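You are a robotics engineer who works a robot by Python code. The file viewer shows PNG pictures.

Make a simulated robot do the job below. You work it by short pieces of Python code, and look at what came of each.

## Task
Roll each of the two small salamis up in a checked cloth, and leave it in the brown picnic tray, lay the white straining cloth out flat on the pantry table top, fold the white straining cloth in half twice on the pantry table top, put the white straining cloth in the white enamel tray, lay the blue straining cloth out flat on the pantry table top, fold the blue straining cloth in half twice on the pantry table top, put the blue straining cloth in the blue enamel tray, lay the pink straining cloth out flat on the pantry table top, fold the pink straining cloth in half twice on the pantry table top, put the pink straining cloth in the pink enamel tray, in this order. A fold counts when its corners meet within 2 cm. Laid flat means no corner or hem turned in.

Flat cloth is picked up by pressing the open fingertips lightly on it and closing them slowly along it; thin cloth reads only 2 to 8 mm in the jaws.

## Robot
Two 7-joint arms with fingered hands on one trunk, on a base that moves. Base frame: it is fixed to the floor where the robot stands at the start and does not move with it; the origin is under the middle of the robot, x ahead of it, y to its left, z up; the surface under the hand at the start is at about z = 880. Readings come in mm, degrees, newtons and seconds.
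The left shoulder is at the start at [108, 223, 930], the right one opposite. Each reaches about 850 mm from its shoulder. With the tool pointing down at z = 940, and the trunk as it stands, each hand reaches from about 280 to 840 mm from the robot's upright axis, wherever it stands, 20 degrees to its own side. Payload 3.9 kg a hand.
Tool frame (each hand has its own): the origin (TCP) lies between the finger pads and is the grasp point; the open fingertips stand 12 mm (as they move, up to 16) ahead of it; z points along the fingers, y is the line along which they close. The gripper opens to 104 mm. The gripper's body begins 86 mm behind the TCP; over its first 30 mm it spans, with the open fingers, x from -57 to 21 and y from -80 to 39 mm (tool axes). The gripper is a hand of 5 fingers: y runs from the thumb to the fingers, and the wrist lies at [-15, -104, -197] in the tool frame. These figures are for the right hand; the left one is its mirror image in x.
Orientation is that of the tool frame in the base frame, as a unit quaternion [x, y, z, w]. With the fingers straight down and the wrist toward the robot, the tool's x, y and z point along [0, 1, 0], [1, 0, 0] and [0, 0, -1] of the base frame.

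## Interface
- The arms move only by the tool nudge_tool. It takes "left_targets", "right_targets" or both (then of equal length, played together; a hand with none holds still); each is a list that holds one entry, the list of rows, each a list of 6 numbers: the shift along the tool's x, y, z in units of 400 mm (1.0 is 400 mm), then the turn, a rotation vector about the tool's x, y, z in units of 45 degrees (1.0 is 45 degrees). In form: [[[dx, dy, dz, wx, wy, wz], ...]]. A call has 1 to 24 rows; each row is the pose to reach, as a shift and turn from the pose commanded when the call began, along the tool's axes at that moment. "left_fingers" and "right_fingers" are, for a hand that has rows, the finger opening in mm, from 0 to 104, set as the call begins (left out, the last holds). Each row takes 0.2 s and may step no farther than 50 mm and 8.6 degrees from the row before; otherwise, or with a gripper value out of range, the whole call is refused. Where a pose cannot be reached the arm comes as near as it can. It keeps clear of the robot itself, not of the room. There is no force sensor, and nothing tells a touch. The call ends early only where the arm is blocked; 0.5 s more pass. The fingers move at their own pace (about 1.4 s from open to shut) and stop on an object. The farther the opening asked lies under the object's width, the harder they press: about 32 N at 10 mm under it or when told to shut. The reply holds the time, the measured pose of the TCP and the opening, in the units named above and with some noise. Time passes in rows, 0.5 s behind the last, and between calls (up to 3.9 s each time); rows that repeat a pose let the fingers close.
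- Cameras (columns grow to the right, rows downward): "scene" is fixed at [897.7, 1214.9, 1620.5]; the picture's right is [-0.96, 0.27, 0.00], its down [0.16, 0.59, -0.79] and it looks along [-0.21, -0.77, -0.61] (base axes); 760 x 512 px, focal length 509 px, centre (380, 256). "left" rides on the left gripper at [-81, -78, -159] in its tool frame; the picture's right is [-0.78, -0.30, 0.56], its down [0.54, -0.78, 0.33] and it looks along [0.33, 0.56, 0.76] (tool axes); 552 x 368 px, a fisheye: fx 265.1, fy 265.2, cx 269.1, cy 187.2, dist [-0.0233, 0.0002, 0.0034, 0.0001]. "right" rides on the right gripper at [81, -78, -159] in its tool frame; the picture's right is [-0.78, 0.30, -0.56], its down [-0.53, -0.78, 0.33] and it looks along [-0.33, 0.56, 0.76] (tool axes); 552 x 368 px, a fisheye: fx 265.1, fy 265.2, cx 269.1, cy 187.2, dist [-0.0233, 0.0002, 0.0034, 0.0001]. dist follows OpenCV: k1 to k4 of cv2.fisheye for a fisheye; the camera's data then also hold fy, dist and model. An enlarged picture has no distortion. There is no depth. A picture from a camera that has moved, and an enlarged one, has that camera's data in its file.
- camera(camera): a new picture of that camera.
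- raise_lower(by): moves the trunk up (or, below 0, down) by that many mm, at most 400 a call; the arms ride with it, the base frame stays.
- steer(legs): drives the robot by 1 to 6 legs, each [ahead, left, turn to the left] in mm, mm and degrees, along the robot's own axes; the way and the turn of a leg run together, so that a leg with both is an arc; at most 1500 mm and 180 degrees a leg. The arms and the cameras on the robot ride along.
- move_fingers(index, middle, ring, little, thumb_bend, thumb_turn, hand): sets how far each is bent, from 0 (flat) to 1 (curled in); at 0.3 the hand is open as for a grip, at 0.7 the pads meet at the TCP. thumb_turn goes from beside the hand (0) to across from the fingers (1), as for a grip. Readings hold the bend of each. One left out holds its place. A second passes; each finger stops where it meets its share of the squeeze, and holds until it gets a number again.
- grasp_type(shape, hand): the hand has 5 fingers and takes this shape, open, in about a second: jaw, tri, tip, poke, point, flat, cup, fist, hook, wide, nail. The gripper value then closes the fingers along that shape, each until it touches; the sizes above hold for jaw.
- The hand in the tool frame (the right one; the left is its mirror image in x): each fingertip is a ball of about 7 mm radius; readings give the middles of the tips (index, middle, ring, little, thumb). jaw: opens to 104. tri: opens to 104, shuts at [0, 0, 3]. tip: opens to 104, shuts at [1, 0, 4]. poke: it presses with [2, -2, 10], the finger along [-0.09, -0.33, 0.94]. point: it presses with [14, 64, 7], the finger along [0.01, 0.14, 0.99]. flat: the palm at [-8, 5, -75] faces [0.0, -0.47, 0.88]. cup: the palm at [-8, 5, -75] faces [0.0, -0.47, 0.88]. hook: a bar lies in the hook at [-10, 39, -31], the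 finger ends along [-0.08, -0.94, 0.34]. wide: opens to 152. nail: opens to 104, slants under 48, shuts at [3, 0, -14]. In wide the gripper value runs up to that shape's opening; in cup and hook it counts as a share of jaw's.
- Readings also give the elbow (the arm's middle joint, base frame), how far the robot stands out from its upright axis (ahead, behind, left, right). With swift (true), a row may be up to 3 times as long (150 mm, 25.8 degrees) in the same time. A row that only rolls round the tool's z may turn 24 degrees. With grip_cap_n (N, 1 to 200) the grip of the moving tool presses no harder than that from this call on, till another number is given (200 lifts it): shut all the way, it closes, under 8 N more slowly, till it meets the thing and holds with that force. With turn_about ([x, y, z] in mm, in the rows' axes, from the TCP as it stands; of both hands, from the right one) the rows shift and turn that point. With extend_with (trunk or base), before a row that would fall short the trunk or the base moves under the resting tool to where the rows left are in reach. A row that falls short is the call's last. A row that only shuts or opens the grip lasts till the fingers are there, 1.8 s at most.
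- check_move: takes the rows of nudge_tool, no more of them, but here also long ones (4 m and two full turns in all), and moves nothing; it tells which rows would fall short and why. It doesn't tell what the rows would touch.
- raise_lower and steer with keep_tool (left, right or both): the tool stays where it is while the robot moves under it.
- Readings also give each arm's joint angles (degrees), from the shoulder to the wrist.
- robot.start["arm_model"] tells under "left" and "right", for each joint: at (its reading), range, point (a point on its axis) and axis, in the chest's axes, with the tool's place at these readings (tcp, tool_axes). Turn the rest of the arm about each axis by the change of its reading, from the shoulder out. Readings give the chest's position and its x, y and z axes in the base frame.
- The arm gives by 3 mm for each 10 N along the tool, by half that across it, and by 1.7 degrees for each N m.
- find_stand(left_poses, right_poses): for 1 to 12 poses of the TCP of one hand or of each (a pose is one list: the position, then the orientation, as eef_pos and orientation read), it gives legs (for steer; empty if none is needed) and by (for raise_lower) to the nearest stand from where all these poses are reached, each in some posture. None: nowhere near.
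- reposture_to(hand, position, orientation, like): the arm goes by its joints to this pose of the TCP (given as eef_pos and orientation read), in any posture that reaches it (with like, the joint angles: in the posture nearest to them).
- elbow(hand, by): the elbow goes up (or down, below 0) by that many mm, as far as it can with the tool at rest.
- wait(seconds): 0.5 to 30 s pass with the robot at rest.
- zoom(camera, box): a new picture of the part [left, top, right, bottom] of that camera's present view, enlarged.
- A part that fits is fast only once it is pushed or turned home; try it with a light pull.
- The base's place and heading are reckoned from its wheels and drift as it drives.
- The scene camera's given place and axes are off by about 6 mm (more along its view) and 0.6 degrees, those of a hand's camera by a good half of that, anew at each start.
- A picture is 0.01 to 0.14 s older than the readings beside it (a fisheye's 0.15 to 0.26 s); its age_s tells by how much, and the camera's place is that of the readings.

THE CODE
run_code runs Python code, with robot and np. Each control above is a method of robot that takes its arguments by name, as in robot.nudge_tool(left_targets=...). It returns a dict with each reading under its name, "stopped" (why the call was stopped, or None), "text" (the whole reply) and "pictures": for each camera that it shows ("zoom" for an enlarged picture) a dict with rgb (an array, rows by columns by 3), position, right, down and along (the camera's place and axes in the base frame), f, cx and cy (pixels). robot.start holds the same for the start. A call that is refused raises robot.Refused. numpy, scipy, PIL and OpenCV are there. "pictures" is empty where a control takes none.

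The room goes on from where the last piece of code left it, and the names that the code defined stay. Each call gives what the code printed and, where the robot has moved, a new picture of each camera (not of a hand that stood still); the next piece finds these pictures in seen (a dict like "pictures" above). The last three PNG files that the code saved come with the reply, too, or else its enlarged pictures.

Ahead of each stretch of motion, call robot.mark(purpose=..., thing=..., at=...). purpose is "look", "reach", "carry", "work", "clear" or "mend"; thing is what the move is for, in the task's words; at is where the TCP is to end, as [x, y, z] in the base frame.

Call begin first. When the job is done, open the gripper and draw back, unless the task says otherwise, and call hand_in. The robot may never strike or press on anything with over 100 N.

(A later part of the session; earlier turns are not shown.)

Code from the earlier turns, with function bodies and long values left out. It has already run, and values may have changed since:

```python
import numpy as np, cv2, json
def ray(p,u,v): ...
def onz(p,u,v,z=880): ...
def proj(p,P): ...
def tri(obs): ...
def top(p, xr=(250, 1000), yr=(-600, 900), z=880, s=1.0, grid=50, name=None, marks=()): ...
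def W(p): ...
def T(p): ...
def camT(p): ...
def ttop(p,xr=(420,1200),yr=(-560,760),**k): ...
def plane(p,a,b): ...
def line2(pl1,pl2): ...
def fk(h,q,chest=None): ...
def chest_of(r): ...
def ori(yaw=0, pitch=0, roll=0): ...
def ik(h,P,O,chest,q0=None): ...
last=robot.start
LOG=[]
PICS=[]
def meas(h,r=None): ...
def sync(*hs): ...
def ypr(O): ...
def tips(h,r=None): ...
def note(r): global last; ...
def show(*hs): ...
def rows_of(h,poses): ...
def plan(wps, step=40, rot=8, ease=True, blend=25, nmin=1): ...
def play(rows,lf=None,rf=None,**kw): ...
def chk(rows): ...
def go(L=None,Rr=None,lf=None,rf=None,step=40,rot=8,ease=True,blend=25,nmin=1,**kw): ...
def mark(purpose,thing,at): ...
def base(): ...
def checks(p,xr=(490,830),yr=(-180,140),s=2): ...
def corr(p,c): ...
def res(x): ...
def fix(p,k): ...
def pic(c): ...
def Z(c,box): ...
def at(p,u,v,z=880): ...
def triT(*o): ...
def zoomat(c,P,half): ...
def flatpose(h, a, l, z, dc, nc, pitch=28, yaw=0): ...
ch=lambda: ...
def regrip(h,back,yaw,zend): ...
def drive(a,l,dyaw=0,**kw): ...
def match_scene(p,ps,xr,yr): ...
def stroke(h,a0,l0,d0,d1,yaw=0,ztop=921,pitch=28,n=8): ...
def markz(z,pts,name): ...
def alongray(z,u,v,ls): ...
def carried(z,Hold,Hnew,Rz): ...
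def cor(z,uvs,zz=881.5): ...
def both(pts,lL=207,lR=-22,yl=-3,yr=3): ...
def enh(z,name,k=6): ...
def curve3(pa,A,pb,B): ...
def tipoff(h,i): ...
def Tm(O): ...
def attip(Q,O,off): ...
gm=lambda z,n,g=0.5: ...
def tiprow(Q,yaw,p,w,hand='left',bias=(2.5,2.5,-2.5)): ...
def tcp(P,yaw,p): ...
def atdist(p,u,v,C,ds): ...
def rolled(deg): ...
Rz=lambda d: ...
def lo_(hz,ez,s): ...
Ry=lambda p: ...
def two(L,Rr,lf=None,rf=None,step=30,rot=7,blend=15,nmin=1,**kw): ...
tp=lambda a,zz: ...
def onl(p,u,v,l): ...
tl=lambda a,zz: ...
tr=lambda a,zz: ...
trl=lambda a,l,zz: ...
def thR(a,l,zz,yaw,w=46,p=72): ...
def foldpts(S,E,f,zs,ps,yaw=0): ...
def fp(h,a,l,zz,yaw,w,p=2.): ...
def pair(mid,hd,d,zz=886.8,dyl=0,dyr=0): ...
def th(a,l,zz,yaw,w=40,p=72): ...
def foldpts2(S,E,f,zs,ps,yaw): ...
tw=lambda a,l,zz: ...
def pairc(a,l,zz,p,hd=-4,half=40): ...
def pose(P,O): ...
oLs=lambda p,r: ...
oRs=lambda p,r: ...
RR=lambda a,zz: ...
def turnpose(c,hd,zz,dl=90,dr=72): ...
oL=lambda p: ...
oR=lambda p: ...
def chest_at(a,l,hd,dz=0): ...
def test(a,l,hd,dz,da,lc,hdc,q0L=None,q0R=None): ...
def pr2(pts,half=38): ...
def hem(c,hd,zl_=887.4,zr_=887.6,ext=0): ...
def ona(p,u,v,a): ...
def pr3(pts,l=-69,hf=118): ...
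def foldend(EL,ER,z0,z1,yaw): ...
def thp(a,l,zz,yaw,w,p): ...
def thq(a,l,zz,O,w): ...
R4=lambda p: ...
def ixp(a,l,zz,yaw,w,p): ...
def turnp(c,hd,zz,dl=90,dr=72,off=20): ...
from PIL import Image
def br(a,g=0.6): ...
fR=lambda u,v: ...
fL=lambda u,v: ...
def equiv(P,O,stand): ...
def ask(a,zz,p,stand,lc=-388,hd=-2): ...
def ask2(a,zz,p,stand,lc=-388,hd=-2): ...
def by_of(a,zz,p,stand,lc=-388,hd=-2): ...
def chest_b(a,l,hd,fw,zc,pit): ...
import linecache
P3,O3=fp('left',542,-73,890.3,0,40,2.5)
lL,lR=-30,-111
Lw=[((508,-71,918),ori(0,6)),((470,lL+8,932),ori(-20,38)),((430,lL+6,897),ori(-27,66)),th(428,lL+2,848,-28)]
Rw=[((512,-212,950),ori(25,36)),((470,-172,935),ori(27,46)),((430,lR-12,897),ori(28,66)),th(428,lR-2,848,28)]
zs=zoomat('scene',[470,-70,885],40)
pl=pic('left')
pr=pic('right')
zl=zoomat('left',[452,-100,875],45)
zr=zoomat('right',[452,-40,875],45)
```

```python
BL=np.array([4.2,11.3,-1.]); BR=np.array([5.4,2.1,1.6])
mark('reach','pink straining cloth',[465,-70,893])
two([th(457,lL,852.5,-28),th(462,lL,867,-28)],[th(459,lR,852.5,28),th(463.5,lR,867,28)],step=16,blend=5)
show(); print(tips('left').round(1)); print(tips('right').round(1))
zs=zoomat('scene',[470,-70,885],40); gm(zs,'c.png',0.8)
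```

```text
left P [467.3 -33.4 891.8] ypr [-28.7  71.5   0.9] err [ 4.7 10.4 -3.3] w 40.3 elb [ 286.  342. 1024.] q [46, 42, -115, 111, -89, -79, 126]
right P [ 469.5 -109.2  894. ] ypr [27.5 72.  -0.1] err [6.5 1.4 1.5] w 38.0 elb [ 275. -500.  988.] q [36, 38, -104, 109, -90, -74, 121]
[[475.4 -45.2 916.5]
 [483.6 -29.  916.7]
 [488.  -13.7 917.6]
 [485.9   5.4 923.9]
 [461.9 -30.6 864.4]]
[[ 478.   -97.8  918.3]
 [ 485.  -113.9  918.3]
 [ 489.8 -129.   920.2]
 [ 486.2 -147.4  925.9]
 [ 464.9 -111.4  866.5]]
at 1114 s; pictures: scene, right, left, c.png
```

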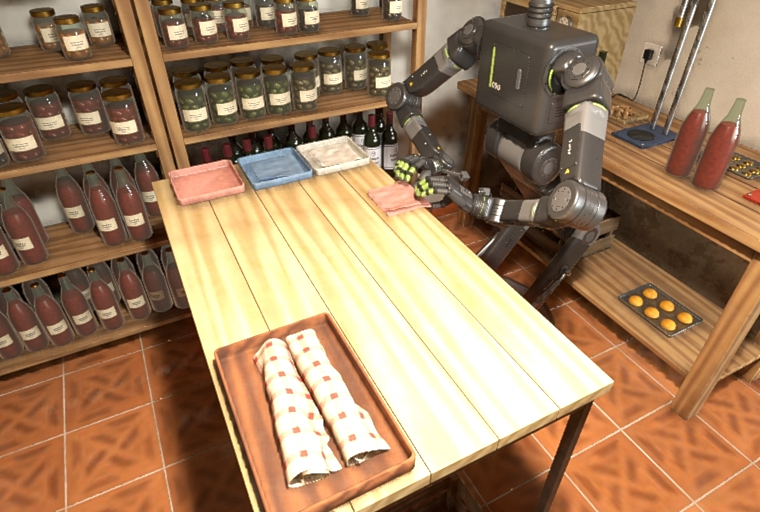

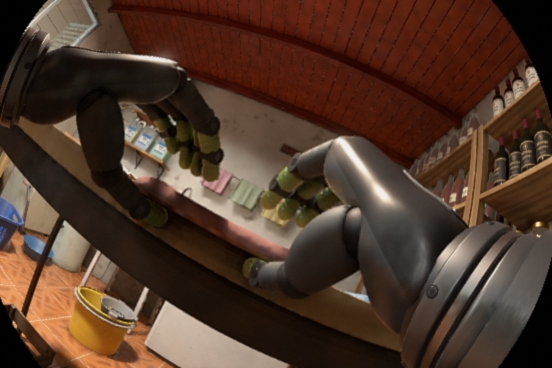

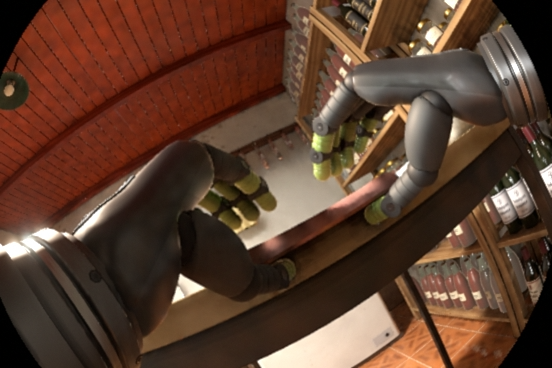

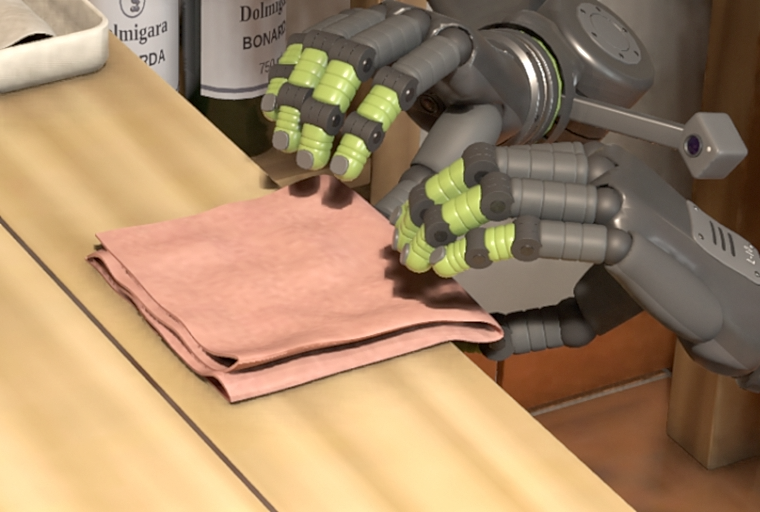

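```python
BL=np.array([4.6,10.4,-2.6]); BR=np.array([6.3,1.4,1.5])
mark('reach','pink straining cloth',[465,-70,894])
two([((465,-32,894),ori(-28,72))],[((466.5,-108,894),ori(28,72))],lf=0,rf=0,nmin=6,grip_cap_n=14)
show(); print(tips('left').round(1)); print(tips('right').round(1))
zs=zoomat('scene',[470,-70,885],40); gm(zs,'c.png',0.8)
zt_=zoomat('scene',[980,-388,890],40); gm(zt_,'b.png',0.8)
```

```text
left P [465.1 -32.6 894.3] ypr [-28.7  71.6   1.1] err [ 4.7  9.8 -2.3] w 0.0 elb [ 289.  342. 1027.] q [46, 42, -115, 111, -89, -79, 125]
right P [ 465.4 -107.9  894.4] ypr [27.5 72.  -0.1] err [5.2 1.5 1.9] w 0.1 elb [ 270. -496.  989.] q [36, 38, -104, 109, -90, -74, 120]
[[468.5 -40.  895.5]
 [475.  -26.  898.4]
 [478.4  -8.  894. ]
 [476.8   9.9 901.1]
 [465.6 -32.6 883.6]]
[[ 468.9  -99.3  898.6]
 [ 476.4 -114.1  897.4]
 [ 480.  -132.1  894. ]
 [ 475.5 -150.   900.7]
 [ 466.1 -107.9  883.2]]
at 1117 s; pictures: scene, right, left, c.png, b.png
```

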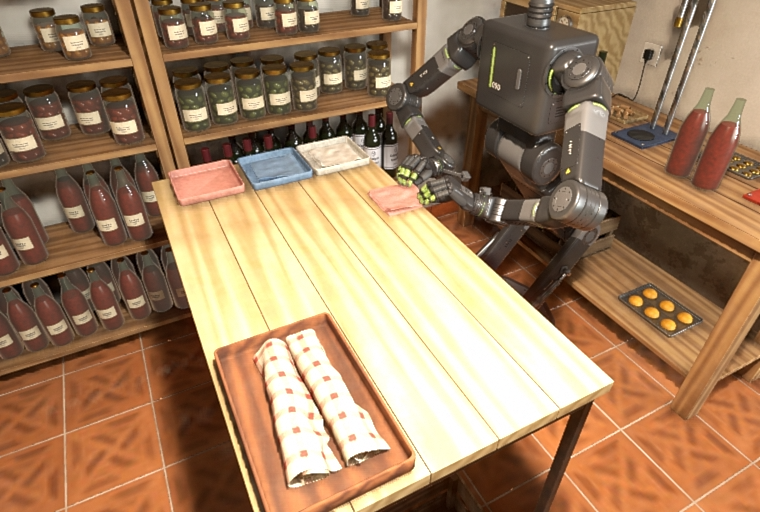

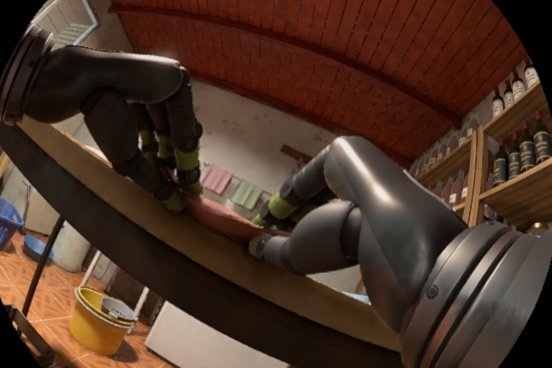

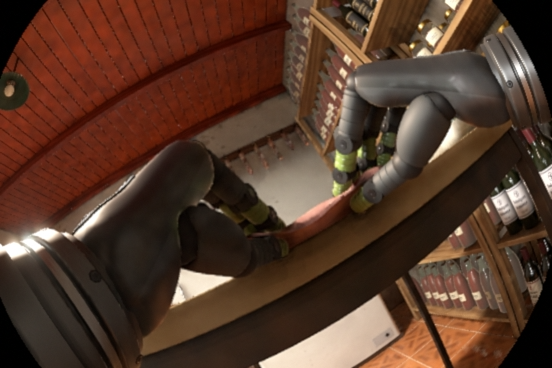

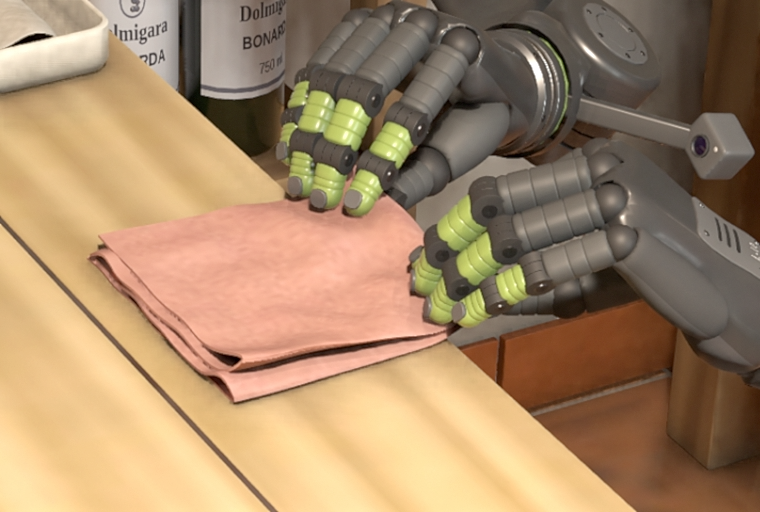

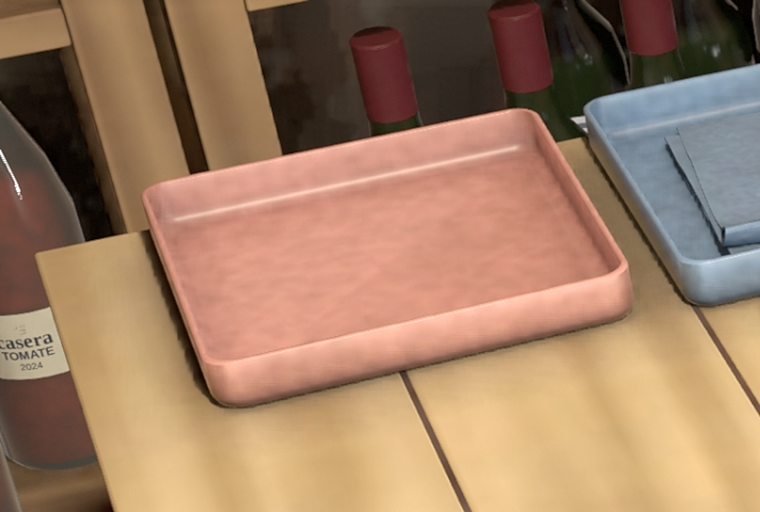

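```python
print(cor(zt_,[(160,181),(515,108),(627,258),(615,274),(228,363),(205,356),(143,198),(538,117)],903))
pp=[fix(p_,'left') for c_,p_,r_ in PICS if c_=='left' and abs(r_['t']-1108)<1][-1]
print('crate',cor(pp,[(400,276),(466,230),(382,288),(300,322)],0),'leg',cor(pp,[(480,236)],0),'base',cor(pp,[(380,366),(405,330),(445,306),(490,306)],240))
b=base(); st=(239,-190,-8)
Pp,Oo=equiv(np.array([985,-386,1046.]),np.eye(3),st); print(Pp)
for a in (985,1000):
    print(a,by_of(a,1046,52,st))
for a in (1085,1095,1105):
    print(a,by_of(a,1010,56,st))
```

```text
[[1058.8 -480.9]
 [ 894.4 -480.9]
 [ 884.6 -311.5]
 [ 893.1 -299.7]
 [1059.  -298.5]
 [1066.7 -308.9]
 [1068.4 -467.3]
 [ 886.8 -466.5]]
crate [[ 535.5  -56.9]
 [ 545.3 -368.9]
 [ 528.3   26.7]
 [ 543.7  412.8]] leg [[ 492.6 -405.6]] base [[ 278.4   81. ]
 [ 353.9  -28.6]
 [ 360.4 -162.3]
 [ 284.1 -281.2]]
[ 865.97429012 -178.03231789 1046.        ]
985 []
1000 []
1085 [('left', ')'), ('right', ')')]
1095 [('left', ')'), ('right', ')')]
1105 [('left', ')'), ('right', ')')]
at 1117 s; pictures: scene
```

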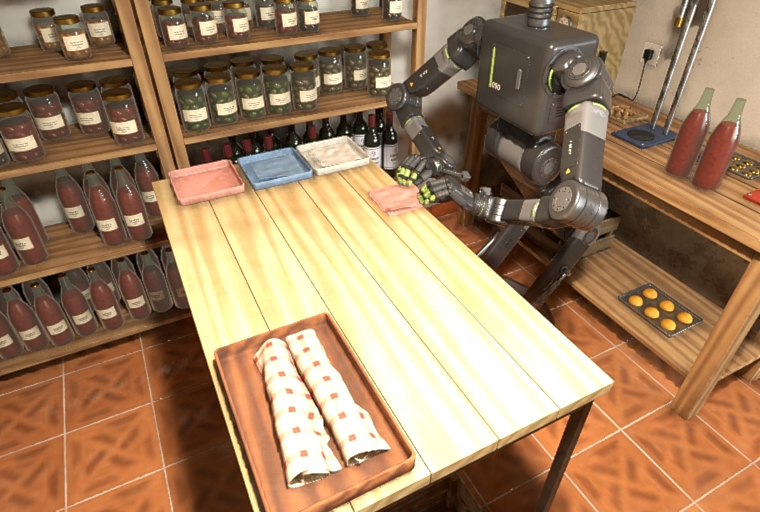

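```python
print(ask2(1085,1010,56,st))
l_,r_=pairc(1085,-388,1010,56,-2,38.5)
rows={h+'_targets':[rows_of(h,[equiv(P,O,st)])] for h,(P,O) in (('left',l_),('right',r_))}
print(robot.check_move(**rows)['text'])
```

```text
63/64 [ 75. -10. -79.  11. -90. -15. 170.] [ 73.   2. -28.   7. -32.  26.  65.]
   left hand would fall short: row 1 (row 1: joint 7 at its end (1 is at the shoulder); short by 82.0 mm and 3.0 degrees; the last pose is in reach with the trunk moved by -250.0 mm; with extend_with the robot looks for a place from which the rows are in reach)
right hand would fall short: row 1 (row 1: joint 7 at its end (1 is at the shoulder); short by 177.0 mm and 6.0 degrees; the last pose is in reach with the trunk moved by -300.0 mm; with extend_with the robot looks for a place from which the
left hand would fall short: row 1 (row 1: joint 7 at its end (1 is at the shoulder); short by 82.0 mm and 3.0 degrees; the last pose is in reach with the trunk moved by -250.0 mm; with extend_with the robot looks for a place from which the rows are in reach)
right hand would fall short: row 1 (row 1: joint 7 at its end (1 is at the shoulder); short by 177.0 mm and 6.0 degrees; the last pose is in reach with the trunk moved by -300.0 mm; with extend_with the robot looks for a place from which the rows are in reach)
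left fingertips at the last pose, as now bent (base frame): [[975.0, 64.0, 1008.0], [978.0, 79.0, 1007.0], [974.0, 97.0, 1003.0], [968.0, 114.0, 1010.0], [967.0, 69.0, 996.0]]
right fingertips at the last pose, as now bent (base frame): [[996.0, 2.0, 1016.0], [1008.0, -9.0, 1013.0], [1014.0, -26.0, 1009.0], [1018.0, -44.0, 1016.0], [992.0, -7.0, 1002.0]]
at 1117 s; pictures: scene
```

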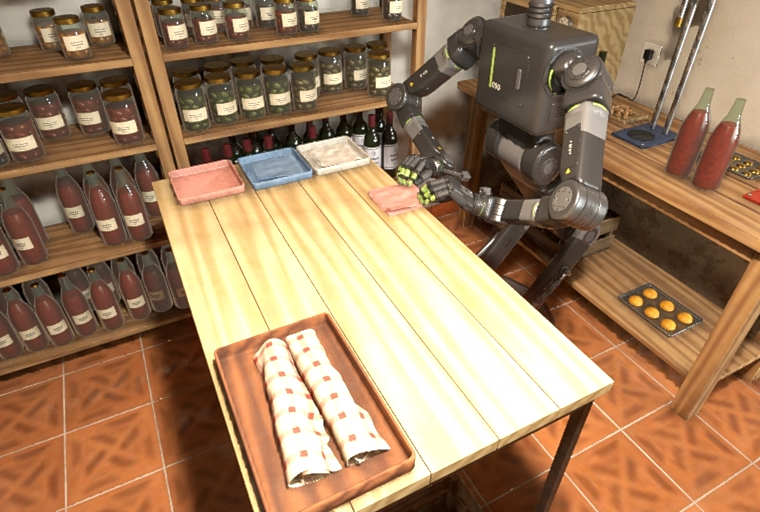

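```python
pts=[(464,-70,905,70,0),(485,-70,945,62,0),(535,-72,998,52,0),(590,-82,1048,44,1),(730,-130,1052,40,3)]
Lw,Rw=pr2(pts,37.8)
rows=plan({'left':[(p-BL,o) for p,o in Lw],'right':[(p-BR,o) for p,o in Rw]},22,7,True,15,1); print(len(rows['left']),chk(rows)[:400])
for r_ in LOG:
    if 878<r_['t']<905: print(r_['t'],np.round(r_['left_joint angles']).astype(int),np.round(r_['right_joint angles']).astype(int),T(r_['right_elbow']).round(),T(r_['left_eef_pos']).round())
```

```text
18 every row is in reach
left fingertips at the last pose, as now bent (base frame): [[737.0, 42.0, 1052.0], [740.0, 58.0, 1049.0], [735.0, 75.0, 1045.0], [733.0, 93.0, 1052.0], [726.0, 47.0, 1042.0]]
right fingertips at the last pose, as now bent (base frame): [[751.0, -10.0, 1055.0], [761.0, -23.0, 1049.0], [766.0, -40.0, 1045.0], [770.0, -58.0, 1052.0], [743.0, -21.0, 1043.0]]
878.9 [ 42  44 -59 131  -8 -50  75] [ 70  46 -91 131 -18 -60 103] [ 341. -519. 1124.] [ 572.  -28. 1048.]
881.0 [ 42  44 -59 131  -8 -50  75] [ 40  40 -58 131 -10 -53  74] [ 292. -494. 1015.] [ 571.  -27. 1046.]
882.9 [ 42  44 -59 131  -8 -50  75] [ 40  40 -58 131 -10 -53  74] [ 410. -549. 1011.] [ 695.  -84. 1047.]
888.3 [ 70  -9 -75  49 -17 -26  91] [ 64  56 -69  78  13   3  74] [ 421. -611. 1126.] [ 904. -342. 1036.]
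892.1 [ 70  -9 -75  49 -17 -26  91] [  38   34  -13   78 -102   30  154] [ 418. -531. 1003.] [ 904. -343. 1035.]
894.5 [ 63  -2 -88  75 -15 -52 101] [ 15  42  -8  95 -97  30 157] [ 314. -570.  978.] [ 786. -341.  949.]
896.0 [ 61  -1 -89  81  -9 -57  99] [   6   46   -6  101 -102   32  167] [ 279. -588.  982.] [ 741. -342.  918.]
898.7 [ 61  -1 -89  81  -9 -57  99] [   7   46   -6  100 -102   32  167] [ 279. -586.  984.] [ 742. -341.  918.]
901.1 [ 64   0 -86  96  -6 -70  94] [   1   37   12  115 -111   49  173] [ 258. -551.  950.] [ 699. -339.  986.]
903.3 [ 83   4 -87  43  84 -48  -3] [   1   37   12  115 -111   49  173] [ 258. -553.  952.] [ 887. -154.  948.]
904.7 [ 78  -7 -79  18  91 -45 -27] [   1   37   12  115 -111   49  173] [ 256. -550.  951.] [ 905. -152.  894.]
at 1117 s; pictures: scene
```

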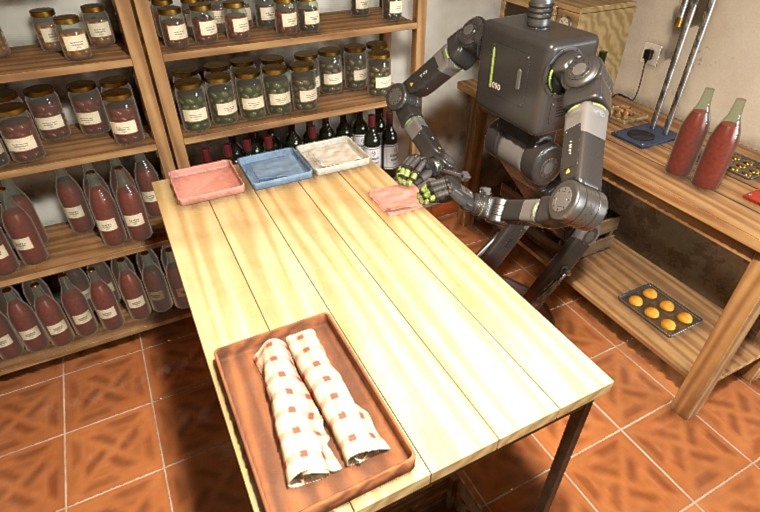

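```python
mark('carry','pink straining cloth',[730,-130,1052])
two(Lw,Rw,step=22)
show(); print(last['stands out'])
zs=zoomat('scene',[730,-130,990],45); gm(zs,'c.png',0.8)
```

```text
left P [ 727.2  -98.3 1052.3] ypr [-21.9  42.8 -13.6] err [ 3.8  4.4 -2.3] w 0.0 elb [ 410.  279. 1174.] q [84, 30, -97, 96, -3, -43, 107]
right P [ 729.5 -168.  1052.4] ypr [27.  43.6 14.3] err [3.9 1.1 1.9] w 0.1 elb [ 362. -528. 1156.] q [78, 44, -88, 98, -2, -25, 99]
[654.0, 351.0, 433.0, 505.0]
at 1122 s; pictures: scene, right, left, c.png
```

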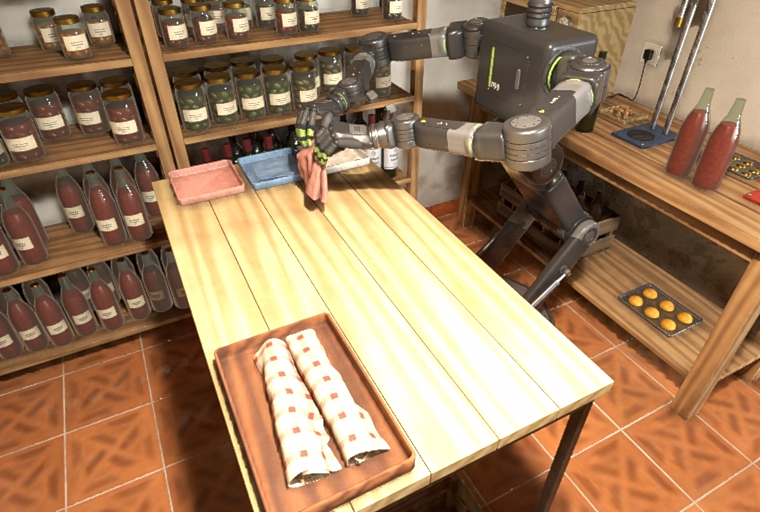

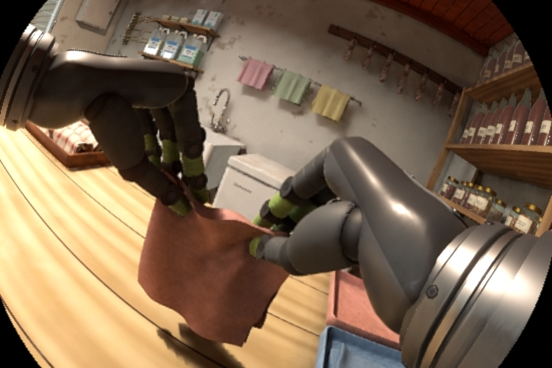

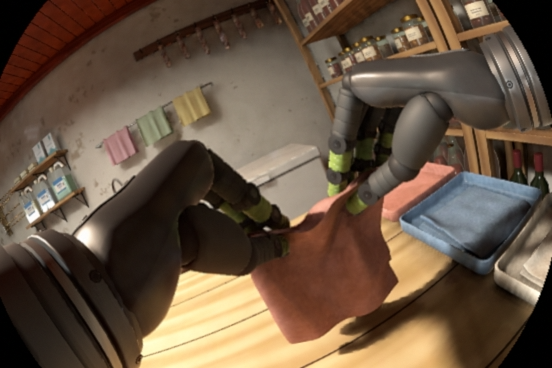

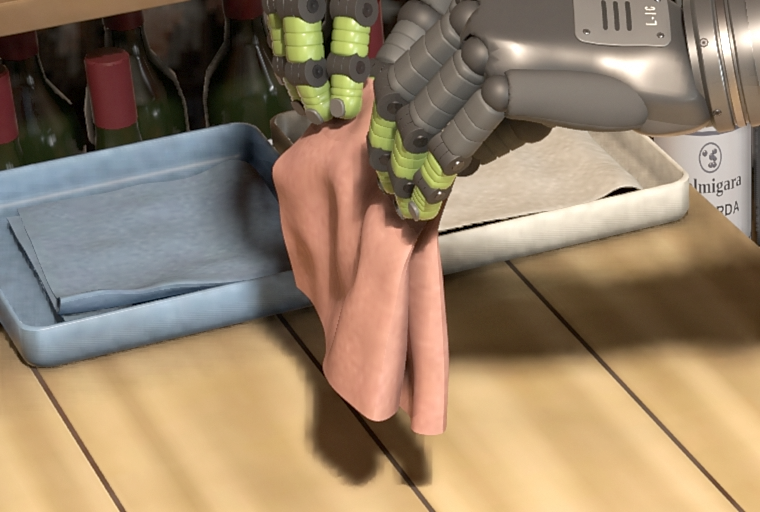

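```python
zl=Z('left',[240,170,420,360]); zr=Z('right',[120,170,310,360])
Image.fromarray(np.hstack([br(zl['rgb'],0.7)[:540],br(zr['rgb'],0.7)[:540]])).save('a.png'); print(zl['rgb'].shape,zr['rgb'].shape)
pl=pic('left'); pr=pic('right')
print('LL',triT((pl,291,343),(pr,139,280)),triT((pl,291,343),(zs,443,433)))
print('LR',triT((pl,397,279),(pr,243,346)))
print(onl(zs,380,420,-68),onl(zs,443,433,-68))
```

```text
(552, 552, 3) (552, 552, 3)
LL (array([737.2, -67.2, 925. ]), [0.0, 0.0]) (array([730. , -67.2, 930.9]), [1.7, 1.7])
LR (array([ 736.4, -196.2,  928.7]), [1.1, 1.1])
[757.6 -68.  943.8] [728.3 -68.  929. ]
at 1122 s; pictures: a.png
```

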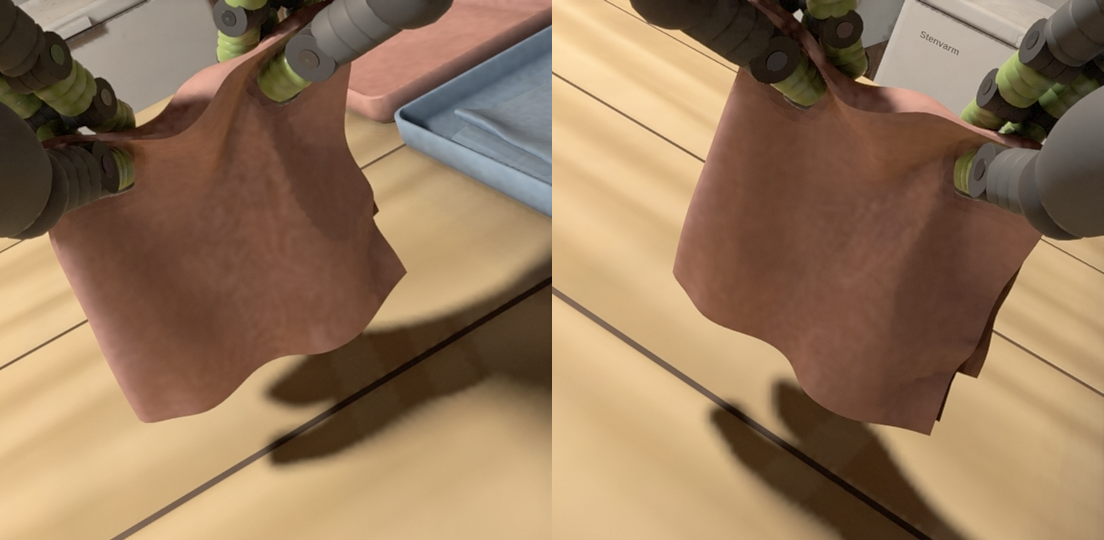

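```python
mark('carry','pink straining cloth',[730,-130,1052])
r=note(robot.raise_lower(by=-180,keep_tool='both'))
show(); print(last['stands out'],ch()[0].round(),np.degrees(np.arcsin(-last['chest axes'][0][2])).round(1),last['trunk travel left (down, up)'])
for h in ('left','right'): print(h,np.round(fk(h,last[h+'_joint angles'],ch())[2]).tolist())
```

```text
left P [ 727.6  -97.8 1052.4] ypr [-21.9  42.8 -13.6] err [ 4.2  4.8 -2.2] w 0.0 elb [ 444.  297. 1100.] q [120, 33, -91, 108, 31, -52, 92]
right P [ 729.8 -168.5 1052.2] ypr [26.8 43.  14.5] err [4.1 0.7 1.7] w 0.1 elb [ 389. -549. 1099.] q [124, 49, -98, 110, 39, -34, 84]
[654.0, 433.0, 446.0, 527.0] [ 138.  -89. 1023.] 12.5 [-145.0, 246.0]
left [[174.0, 64.0, 1015.0], [174.0, 133.0, 1015.0], [252.0, 187.0, 1040.0], [446.0, 296.0, 1100.0], [489.0, 208.0, 1111.0], [540.0, 9.0, 1122.0], [590.0, -13.0, 1113.0]]
right [[175.0, -243.0, 1015.0], [175.0, -313.0, 1015.0], [235.0, -387.0, 1038.0], [390.0, -547.0, 1097.0], [454.0, -472.0, 1108.0], [553.0, -293.0, 1121.0], [600.0, -266.0, 1112.0]]
at 1126 s; pictures: scene
```

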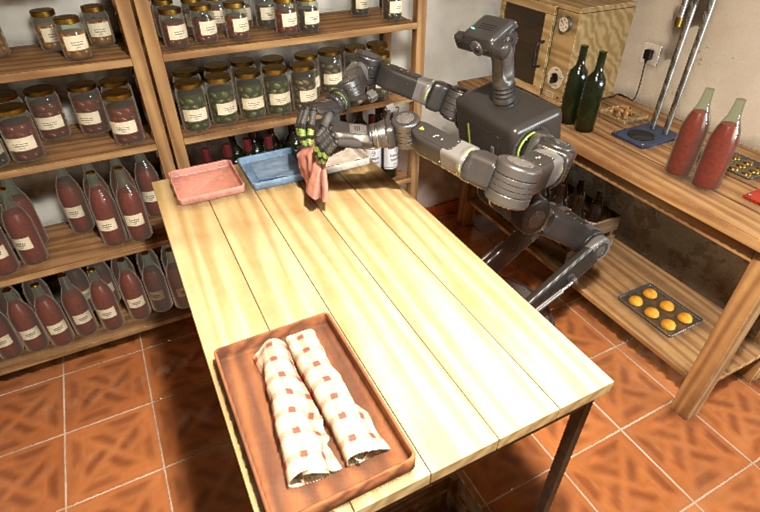

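```python
C0,A0=ch(); b0=base()
def sim(st,path,half=37):
    c=chest_at(*st,0); qL=last['left_joint angles']; qR=last['right_joint angles']
    rowsL=[];rowsR=[]
    for a,l,zz,p,hd in path:
        l_,r_=pairc(a,l,zz,p,hd,half)
        qL,eL,elL=ik('left',*l_,c,qL); qR,eR,elR=ik('right',*r_,c,qR)
        print((a,zz,p),f'{eL:.0f}/{eR:.0f}',qL.round().astype(int),qR.round().astype(int),elL.round(),elR.round())
        P,O=equiv(*l_,st); rowsL.append((P-BL,O)); P,O=equiv(*r_,st); rowsR.append((P-BR,O))
    t=robot.check_move(left_targets=[rows_of('left',rowsL)],right_targets=[rows_of('right',rowsR)])['text']
    print(t.split('left fingertips')[0][:700])
path=[(900,-350,1050,42,-3),(1000,-380,1046,44,-3),(1060,-388,1042,45,-2),(1095,-390,1036,46,-2),(1097,-390,1012,46,-2),(1080,-390,1003,46,-1),(1055,-390,995,44,0),(1010,-390,962,40,0),(975,-390,938,35,0),(955,-390,926,32,0),(947,-390,918,30,0),(921,-390,927,30,0),(905,-388,975,32,0)]
for st in [(239,-190,-8),(239,-170,-9),(239,-160,-11)]:
    print(st); sim(st,path)
```

```text
(239, -190, -8)
(900, 1050, 42) 0/0 [117  26 -92  97  26 -51  93] [ 124   47 -103   98   43  -20   77] [ 651.  105. 1090.] [ 471. -678. 1098.]
(1000, 1046, 44) 0/0 [114  15 -94  69  27 -33  88] [111  36 -89  69  87 -14  20] [ 665.   39. 1079.] [ 530. -634. 1056.]
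(1060, 1042, 45) 0/0 [113   5 -97  45  34 -21  80] [102  21 -65  41 107 -25 -23] [ 664.  -18. 1073.] [ 578. -564. 1019.]
(1095, 1036, 46) 0/4 [109  -6 -91  19  66 -11  40] [106   5 -50   7 120 -33 -56] [ 654.  -80. 1053.] [ 603. -480. 1050.]
(1097, 1012, 46) 0/4 [107  -6 -91  20  58  -9  46] [104   5 -49   7 122 -33 -60] [ 656.  -79. 1040.] [ 605. -480. 1038.]
(1080, 1003, 46) 0/0 [102   1 -78  37  24 -20  67] [ 99  14 -56  27 118 -29 -46] [ 666.  -41. 1017.] [ 593. -527. 1004.]
(1055, 995, 44) 0/0 [100   5 -76  50  19 -29  72] [ 97  22 -63  42 114 -25 -32] [ 670.  -15. 1006.] [ 575. -569.  993.]
(1010, 962, 40) 0/0 [ 96  11 -75  66  16 -39  77] [ 97  33 -76  61 105 -19 -10] [670.  16. 983.] [ 541. -623.  993.]
(975, 938, 35) 0/0 [ 94  13 -75  75  19 -46  78] [100  39 -84  72  96 -18   7] [669.  31. 973.] [ 519. -649. 1003.]
(955, 926, 32) 0/0 [ 93  14 -75  79  21 -50  79] [101  42 -87  77  91 -18  15] [668.  38. 968.] [ 508. -661. 1008.]
(947, 918, 30) 0/0 [ 93  15 -76  80  22 -51  79] [101  43 -88  78  91 -20  17] [667.  40. 966.] [ 504. -664. 1009.]
(921, 927, 30) 0/0 [ 93  16 -75  87  21 -56  81] [102  47 -88  86  82 -20  27] [667.  47. 967.] [ 486. -680. 1014.]
(905, 975, 32) 0/0 [ 97  17 -74  91  24 -61  80] [106  50 -86  90  80 -24  32] [669.  51. 990.] [ 474. -688. 1031.]
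every row is in reach

(239, -170, -9)
(900, 1050, 42) 0/0 [117  24 -92  96  26 -52  94] [ 126   47 -106   96   46  -16   75] [ 659.  107. 1091.] [ 459. -662. 1105.]
(1000, 1046, 44) 0/0 [114  13 -94  67  26 -34  88] [106  35 -80  66  93 -18   8] [ 669.   42. 1079.] [ 527. -616. 1036.]
(1060, 1042, 45) 0/0 [113   3 -97  42  34 -21  80] [101  19 -60  36 109 -29 -31] [ 666.  -16. 1072.] [ 577. -539. 1018.]
(1095, 1036, 46) 1/10 [108 -13 -73   8  70 -11  17] [106   5 -47   7 118 -34 -57] [ 643. -100. 1050.] [ 598. -469. 1049.]
(1097, 1012, 46) 0/10 [105 -13 -73   7  71  -9  15] [104   5 -47   7 120 -33 -61] [ 644. -101. 1038.] [ 599. -469. 1037.]
(1080, 1003, 46) 0/0 [ 97  -4 -58  34  19 -22  51] [101   9 -48  14 119 -35 -57] [663. -50. 995.] [ 595. -488. 1021.]
(1055, 995, 44) 0/0 [ 93   0 -57  47  13 -32  57] [ 96  19 -57  37 114 -30 -38] [666. -28. 972.] [ 574. -543.  992.]
(1010, 962, 40) 0/0 [ 86   5 -57  64  11 -42  61] [ 94  32 -68  58 106 -23 -16] [663.  -2. 936.] [ 538. -601.  979.]
(975, 938, 35) 0/0 [ 83   7 -57  73  12 -50  63] [ 95  38 -75  69  99 -22  -1] [660.  11. 918.] [ 514. -629.  985.]
(955, 926, 32) 0/0 [ 82   7 -57  77  14 -54  64] [ 96  41 -78  74  95 -23   6] [657.  16. 910.] [ 502. -642.  989.]
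(947, 918, 30) 0/0 [ 81   8 -57  78  15 -56  64] [ 96  42 -79  75  94 -24   9] [656.  17. 907.] [ 498. -646.  990.]
(921, 927, 30) 0/0 [ 80   9 -57  85  14 -61  65] [ 97  47 -81  83  88 -24  17] [655.  22. 903.] [ 479. -662.  997.]
(905, 975, 32) 0/0 [ 84   9 -55  89  15 -67  65] [101  49 -79  88  85 -27  23] [662.  22. 923.] [ 468. -671. 1015.]
left hand would fall short: row 6 (row 6: joint 4 at its end (1 is at the shoulder); short by 17.0 mm and 1.0 degrees; another posture of the arm reaches the last pose; with extend_with the robot looks for a place from which the rows are in reach)
right hand would fall short: row 4, 5 (row 4: the arm is stretched; short by 10.0 mm and 0.0 degrees; another posture of the arm reaches the last pose; with extend_with the robot looks for a place from which the rows are in reach)

(239, -160, -11)
(900, 1050, 42) 0/0 [117  26 -92  97  25 -53  94] [ 128   45 -109   93   47  -12   75] [ 667.  109. 1091.] [ 451. -650. 1114.]
(1000, 1046, 44) 0/0 [114  15 -94  68  26 -36  89] [ 128   27 -126   62   45   10   88] [ 676.   46. 1079.] [ 513. -580. 1134.]
(1060, 1042, 45) 0/0 [113   5 -96  45  32 -23  82] [ 119   11 -137   27   40   28  106] [ 673.   -9. 1071.] [ 569. -504. 1094.]
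(1095, 1036, 46) 0/18 [109  -6 -94  19  59 -12  50] [ 111    3 -137    7   36   31  112] [ 659.  -71. 1054.] [ 590. -462. 1048.]
(1097, 1012, 46) 0/18 [107  -6 -93  19  50 -11  57] [ 109    3 -136    7   38   31  109] [ 661.  -70. 1041.] [ 591. -462. 1036.]
(1080, 1003, 46) 0/7 [104   1 -83  36  22 -21  75] [ 108    4 -135    7   38   35  108] [ 674.  -31. 1025.] [ 590. -468. 1033.]
(1055, 995, 44) 0/0 [102   6 -82  49  18 -30  79] [ 115   13 -132   28   39   29  101] [ 679.   -5. 1018.] [ 571. -513. 1069.]
(1010, 962, 40) 0/0 [ 99  11 -81  65  16 -40  84] [ 119   25 -126   54   39   18   91] [ 682.   26. 1000.] [ 535. -573. 1088.]
(975, 938, 35) 0/0 [ 98  14 -81  74  19 -47  85] [ 122   30 -129   65   39   13   92] [682.  40. 992.] [ 515. -596. 1100.]
(955, 926, 32) 0/0 [ 97  15 -82  78  21 -50  86] [ 124   32 -131   70   40   12   94] [681.  46. 989.] [ 504. -604. 1108.]
(947, 918, 30) 0/0 [ 97  15 -82  79  22 -52  86] [ 125   32 -134   72   40   12   95] [681.  48. 987.] [ 502. -604. 1113.]
(921, 927, 30) 0/0 [ 97  16 -81  85  22 -57  88] [ 128   37 -133   80   39    8   94] [681.  55. 989.] [ 480. -623. 1121.]
(905, 975, 32) 0/0 [101  17 -80  89  24 -61  86] [ 136   38 -136   85   40    7   96] [ 682.   59. 1013.] [ 459. -626. 1151.]
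right hand would fall short: row 4, 5, 6 (row 4: the arm is stretched; short by 21.0 mm and 1.0 degrees; another posture of the arm reaches the last pose; with extend_with the robot looks for a place from which the rows are in reach)
at 1127 s; pictures: scene
```

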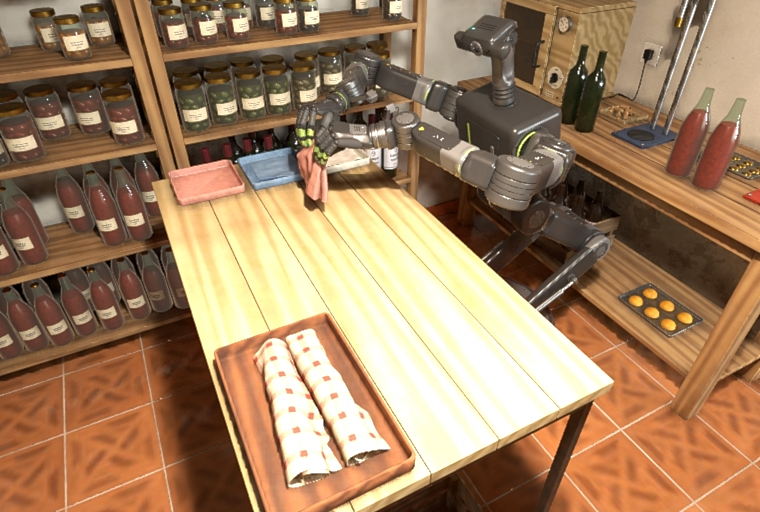

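```python
st=(243,-195,-7)
Lw=[];Rw=[]
BL=np.array([3.5,4.5,-4.]); BR=np.array([4,0.7,1.5])
for a,l,zz,p,hd in [(1055,-388,1046,45,-2)]:
    l_,r_=pairc(a,l,zz,p,hd,37); Lw.append(equiv(*l_,st)); Rw.append(equiv(*r_,st))
print(Lw[0][0],Rw[0][0])
mark('carry','pink straining cloth',(Lw[0][0]+Rw[0][0])/2)
two(Lw,Rw,step=28)
show(); print(last['stands out'],ch()[0].round())
```

```text
[ 926.13952959 -143.40214548 1046.        ] [ 932.71770756 -217.10918432 1046.        ]
left P [ 925.5 -144.2 1045.8] ypr [-20.9  47.4 -11.4] err [ 2.9  3.7 -4.2] w 0.0 elb [ 495.  146. 1077.] q [113, 6, -95, 49, 35, -23, 78]
right P [ 931.4 -218.2 1046.9] ypr [30.2 47.8 12.2] err [ 2.7 -0.4  2.4] w 0.1 elb [ 461. -420. 1137.] q [127, 22, -134, 51, 54, 15, 86]
[856.0, 432.0, 307.0, 409.0] [ 139.  -90. 1023.]
at 1130 s; pictures: scene, right, left
```

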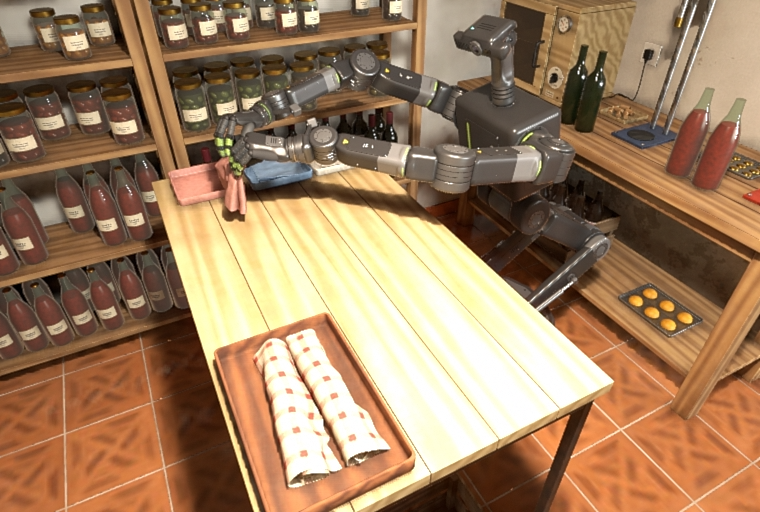

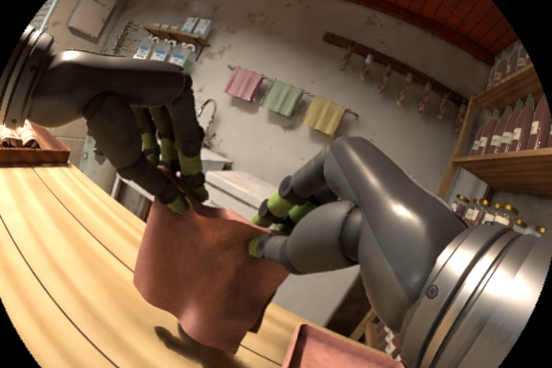

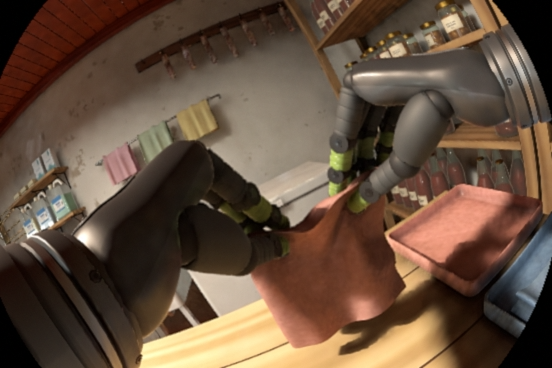

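```python
ks=[k for k in linecache.cache if k.startswith('code') and 'robot.steer' in ''.join(linecache.cache[k][2])]
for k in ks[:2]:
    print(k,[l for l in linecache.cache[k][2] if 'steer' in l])
prev=None
for r_ in LOG[:8]: print(r_['t'],r_['robot x, y, heading'])
```

```text
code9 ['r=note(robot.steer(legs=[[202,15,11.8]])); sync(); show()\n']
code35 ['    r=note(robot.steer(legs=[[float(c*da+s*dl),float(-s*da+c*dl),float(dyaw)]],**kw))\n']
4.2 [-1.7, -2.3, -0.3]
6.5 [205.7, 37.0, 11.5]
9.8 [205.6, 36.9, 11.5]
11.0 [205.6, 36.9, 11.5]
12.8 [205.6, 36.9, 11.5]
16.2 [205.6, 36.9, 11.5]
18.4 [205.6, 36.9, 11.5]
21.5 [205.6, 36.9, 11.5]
at 1130 s; pictures: none, as the robot has not moved
```

```python
b=base(); d=Rz(3.5)@np.array([242-b[0],-195-b[1],0])
mark('carry','pink straining cloth',[1055,-388,1046])
drive(b[0]+d[0],b[1]+d[1],-7-b[2])
show(); print(last['stands out'])
zs=zoomat('scene',[1020,-388,960],45); gm(zs,'c.png',0.8)
```

```text
base [ 249.4 -199.2   -7.2]
left P [1057.8 -353.8 1046.6] ypr [-28.1  47.4 -11.6] err [ 2.9  3.7 -4.2] w 0.0 elb [ 669.   -9. 1076.] q [113, 6, -95, 49, 35, -23, 78]
right P [1055.7 -426.  1047. ] ypr [23.2 47.9 12.1] err [ 2.7 -0.4  2.4] w 0.1 elb [ 563. -571. 1133.] q [128, 22, -134, 51, 54, 15, 86]
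[855.0, 432.0, 307.0, 409.0]
at 1133 s; pictures: scene, right, left, c.png
```

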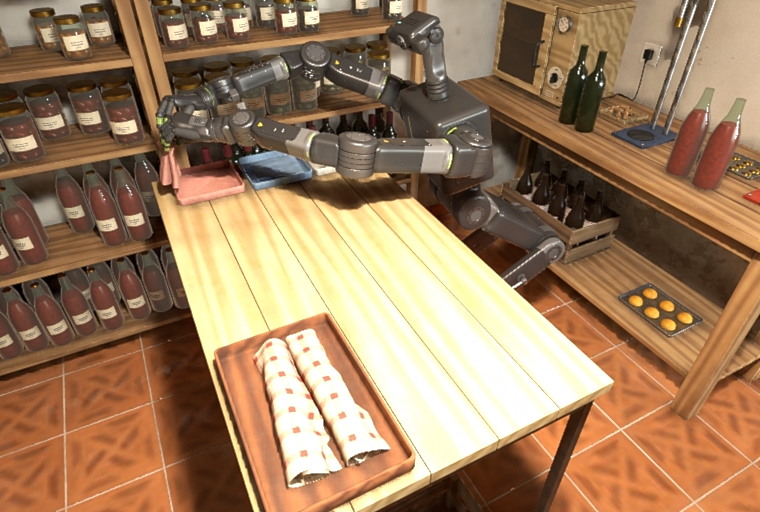

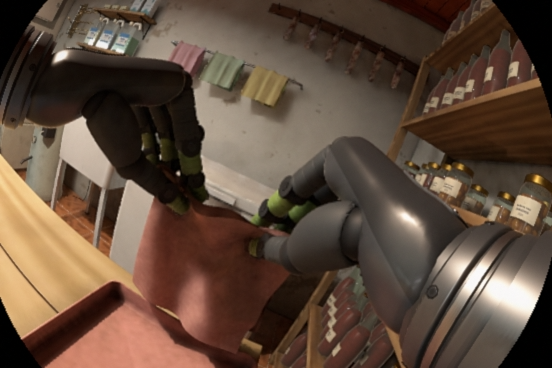

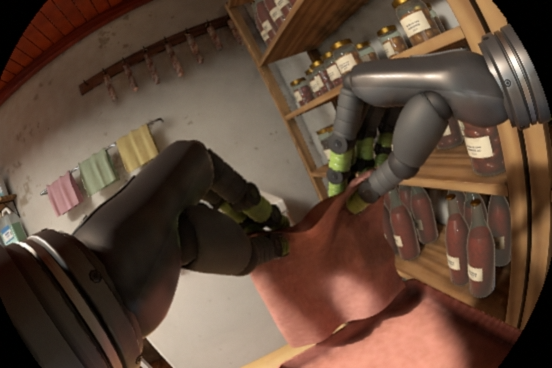

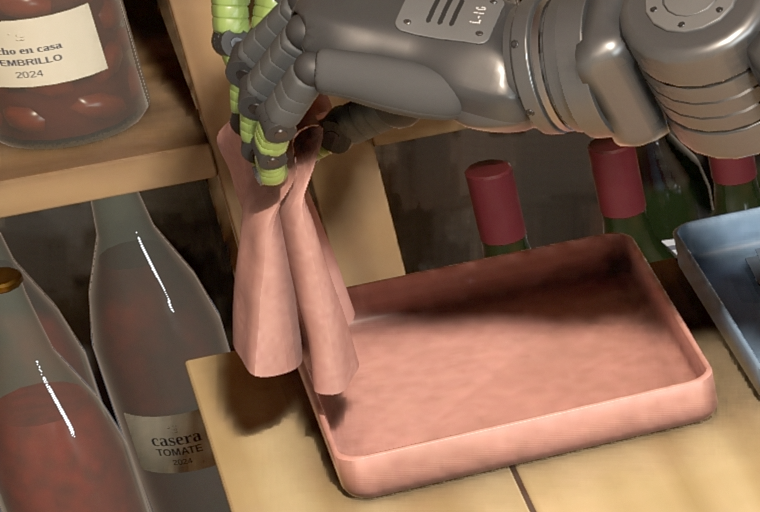

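```python
zl=Z('left',[270,240,540,368]); zr=Z('right',[10,250,280,368])
gm(zl,'a.png',0.6); gm(zr,'b.png',0.6)
pl=pic('left'); pr=pic('right')
print('LL',triT((pl,294,347),(pr,135,284)),'LR',triT((pl,405,285),(pr,236,353)))
print(cor(pr,[(113,281),(100,288),(25,339),(128,289)],903), cor(pl,[(283,366),(405,279),(420,283),(518,333)],903))
print(proj(camT(zs),tips('left')[3]),proj(camT(zs),tips('left')[4]))
```

```text
LL (array([1077.6, -325.2,  916.9]), [1.2, 1.2]) LR (array([1053.9, -451.4,  925.5]), [1.5, 1.5])
[[1075.4 -297.5]
 [1053.2 -296. ]
 [ 941.5 -298.3]
 [1079.7 -317.1]] [[1071.5 -304.8]
 [1081.3 -471.4]
 [1059.7 -476.4]
 [ 925.7 -477.8]]
[244.69737996 173.85854978] [281.67105634 147.23563189]
at 1134 s; pictures: a.png, b.png
```

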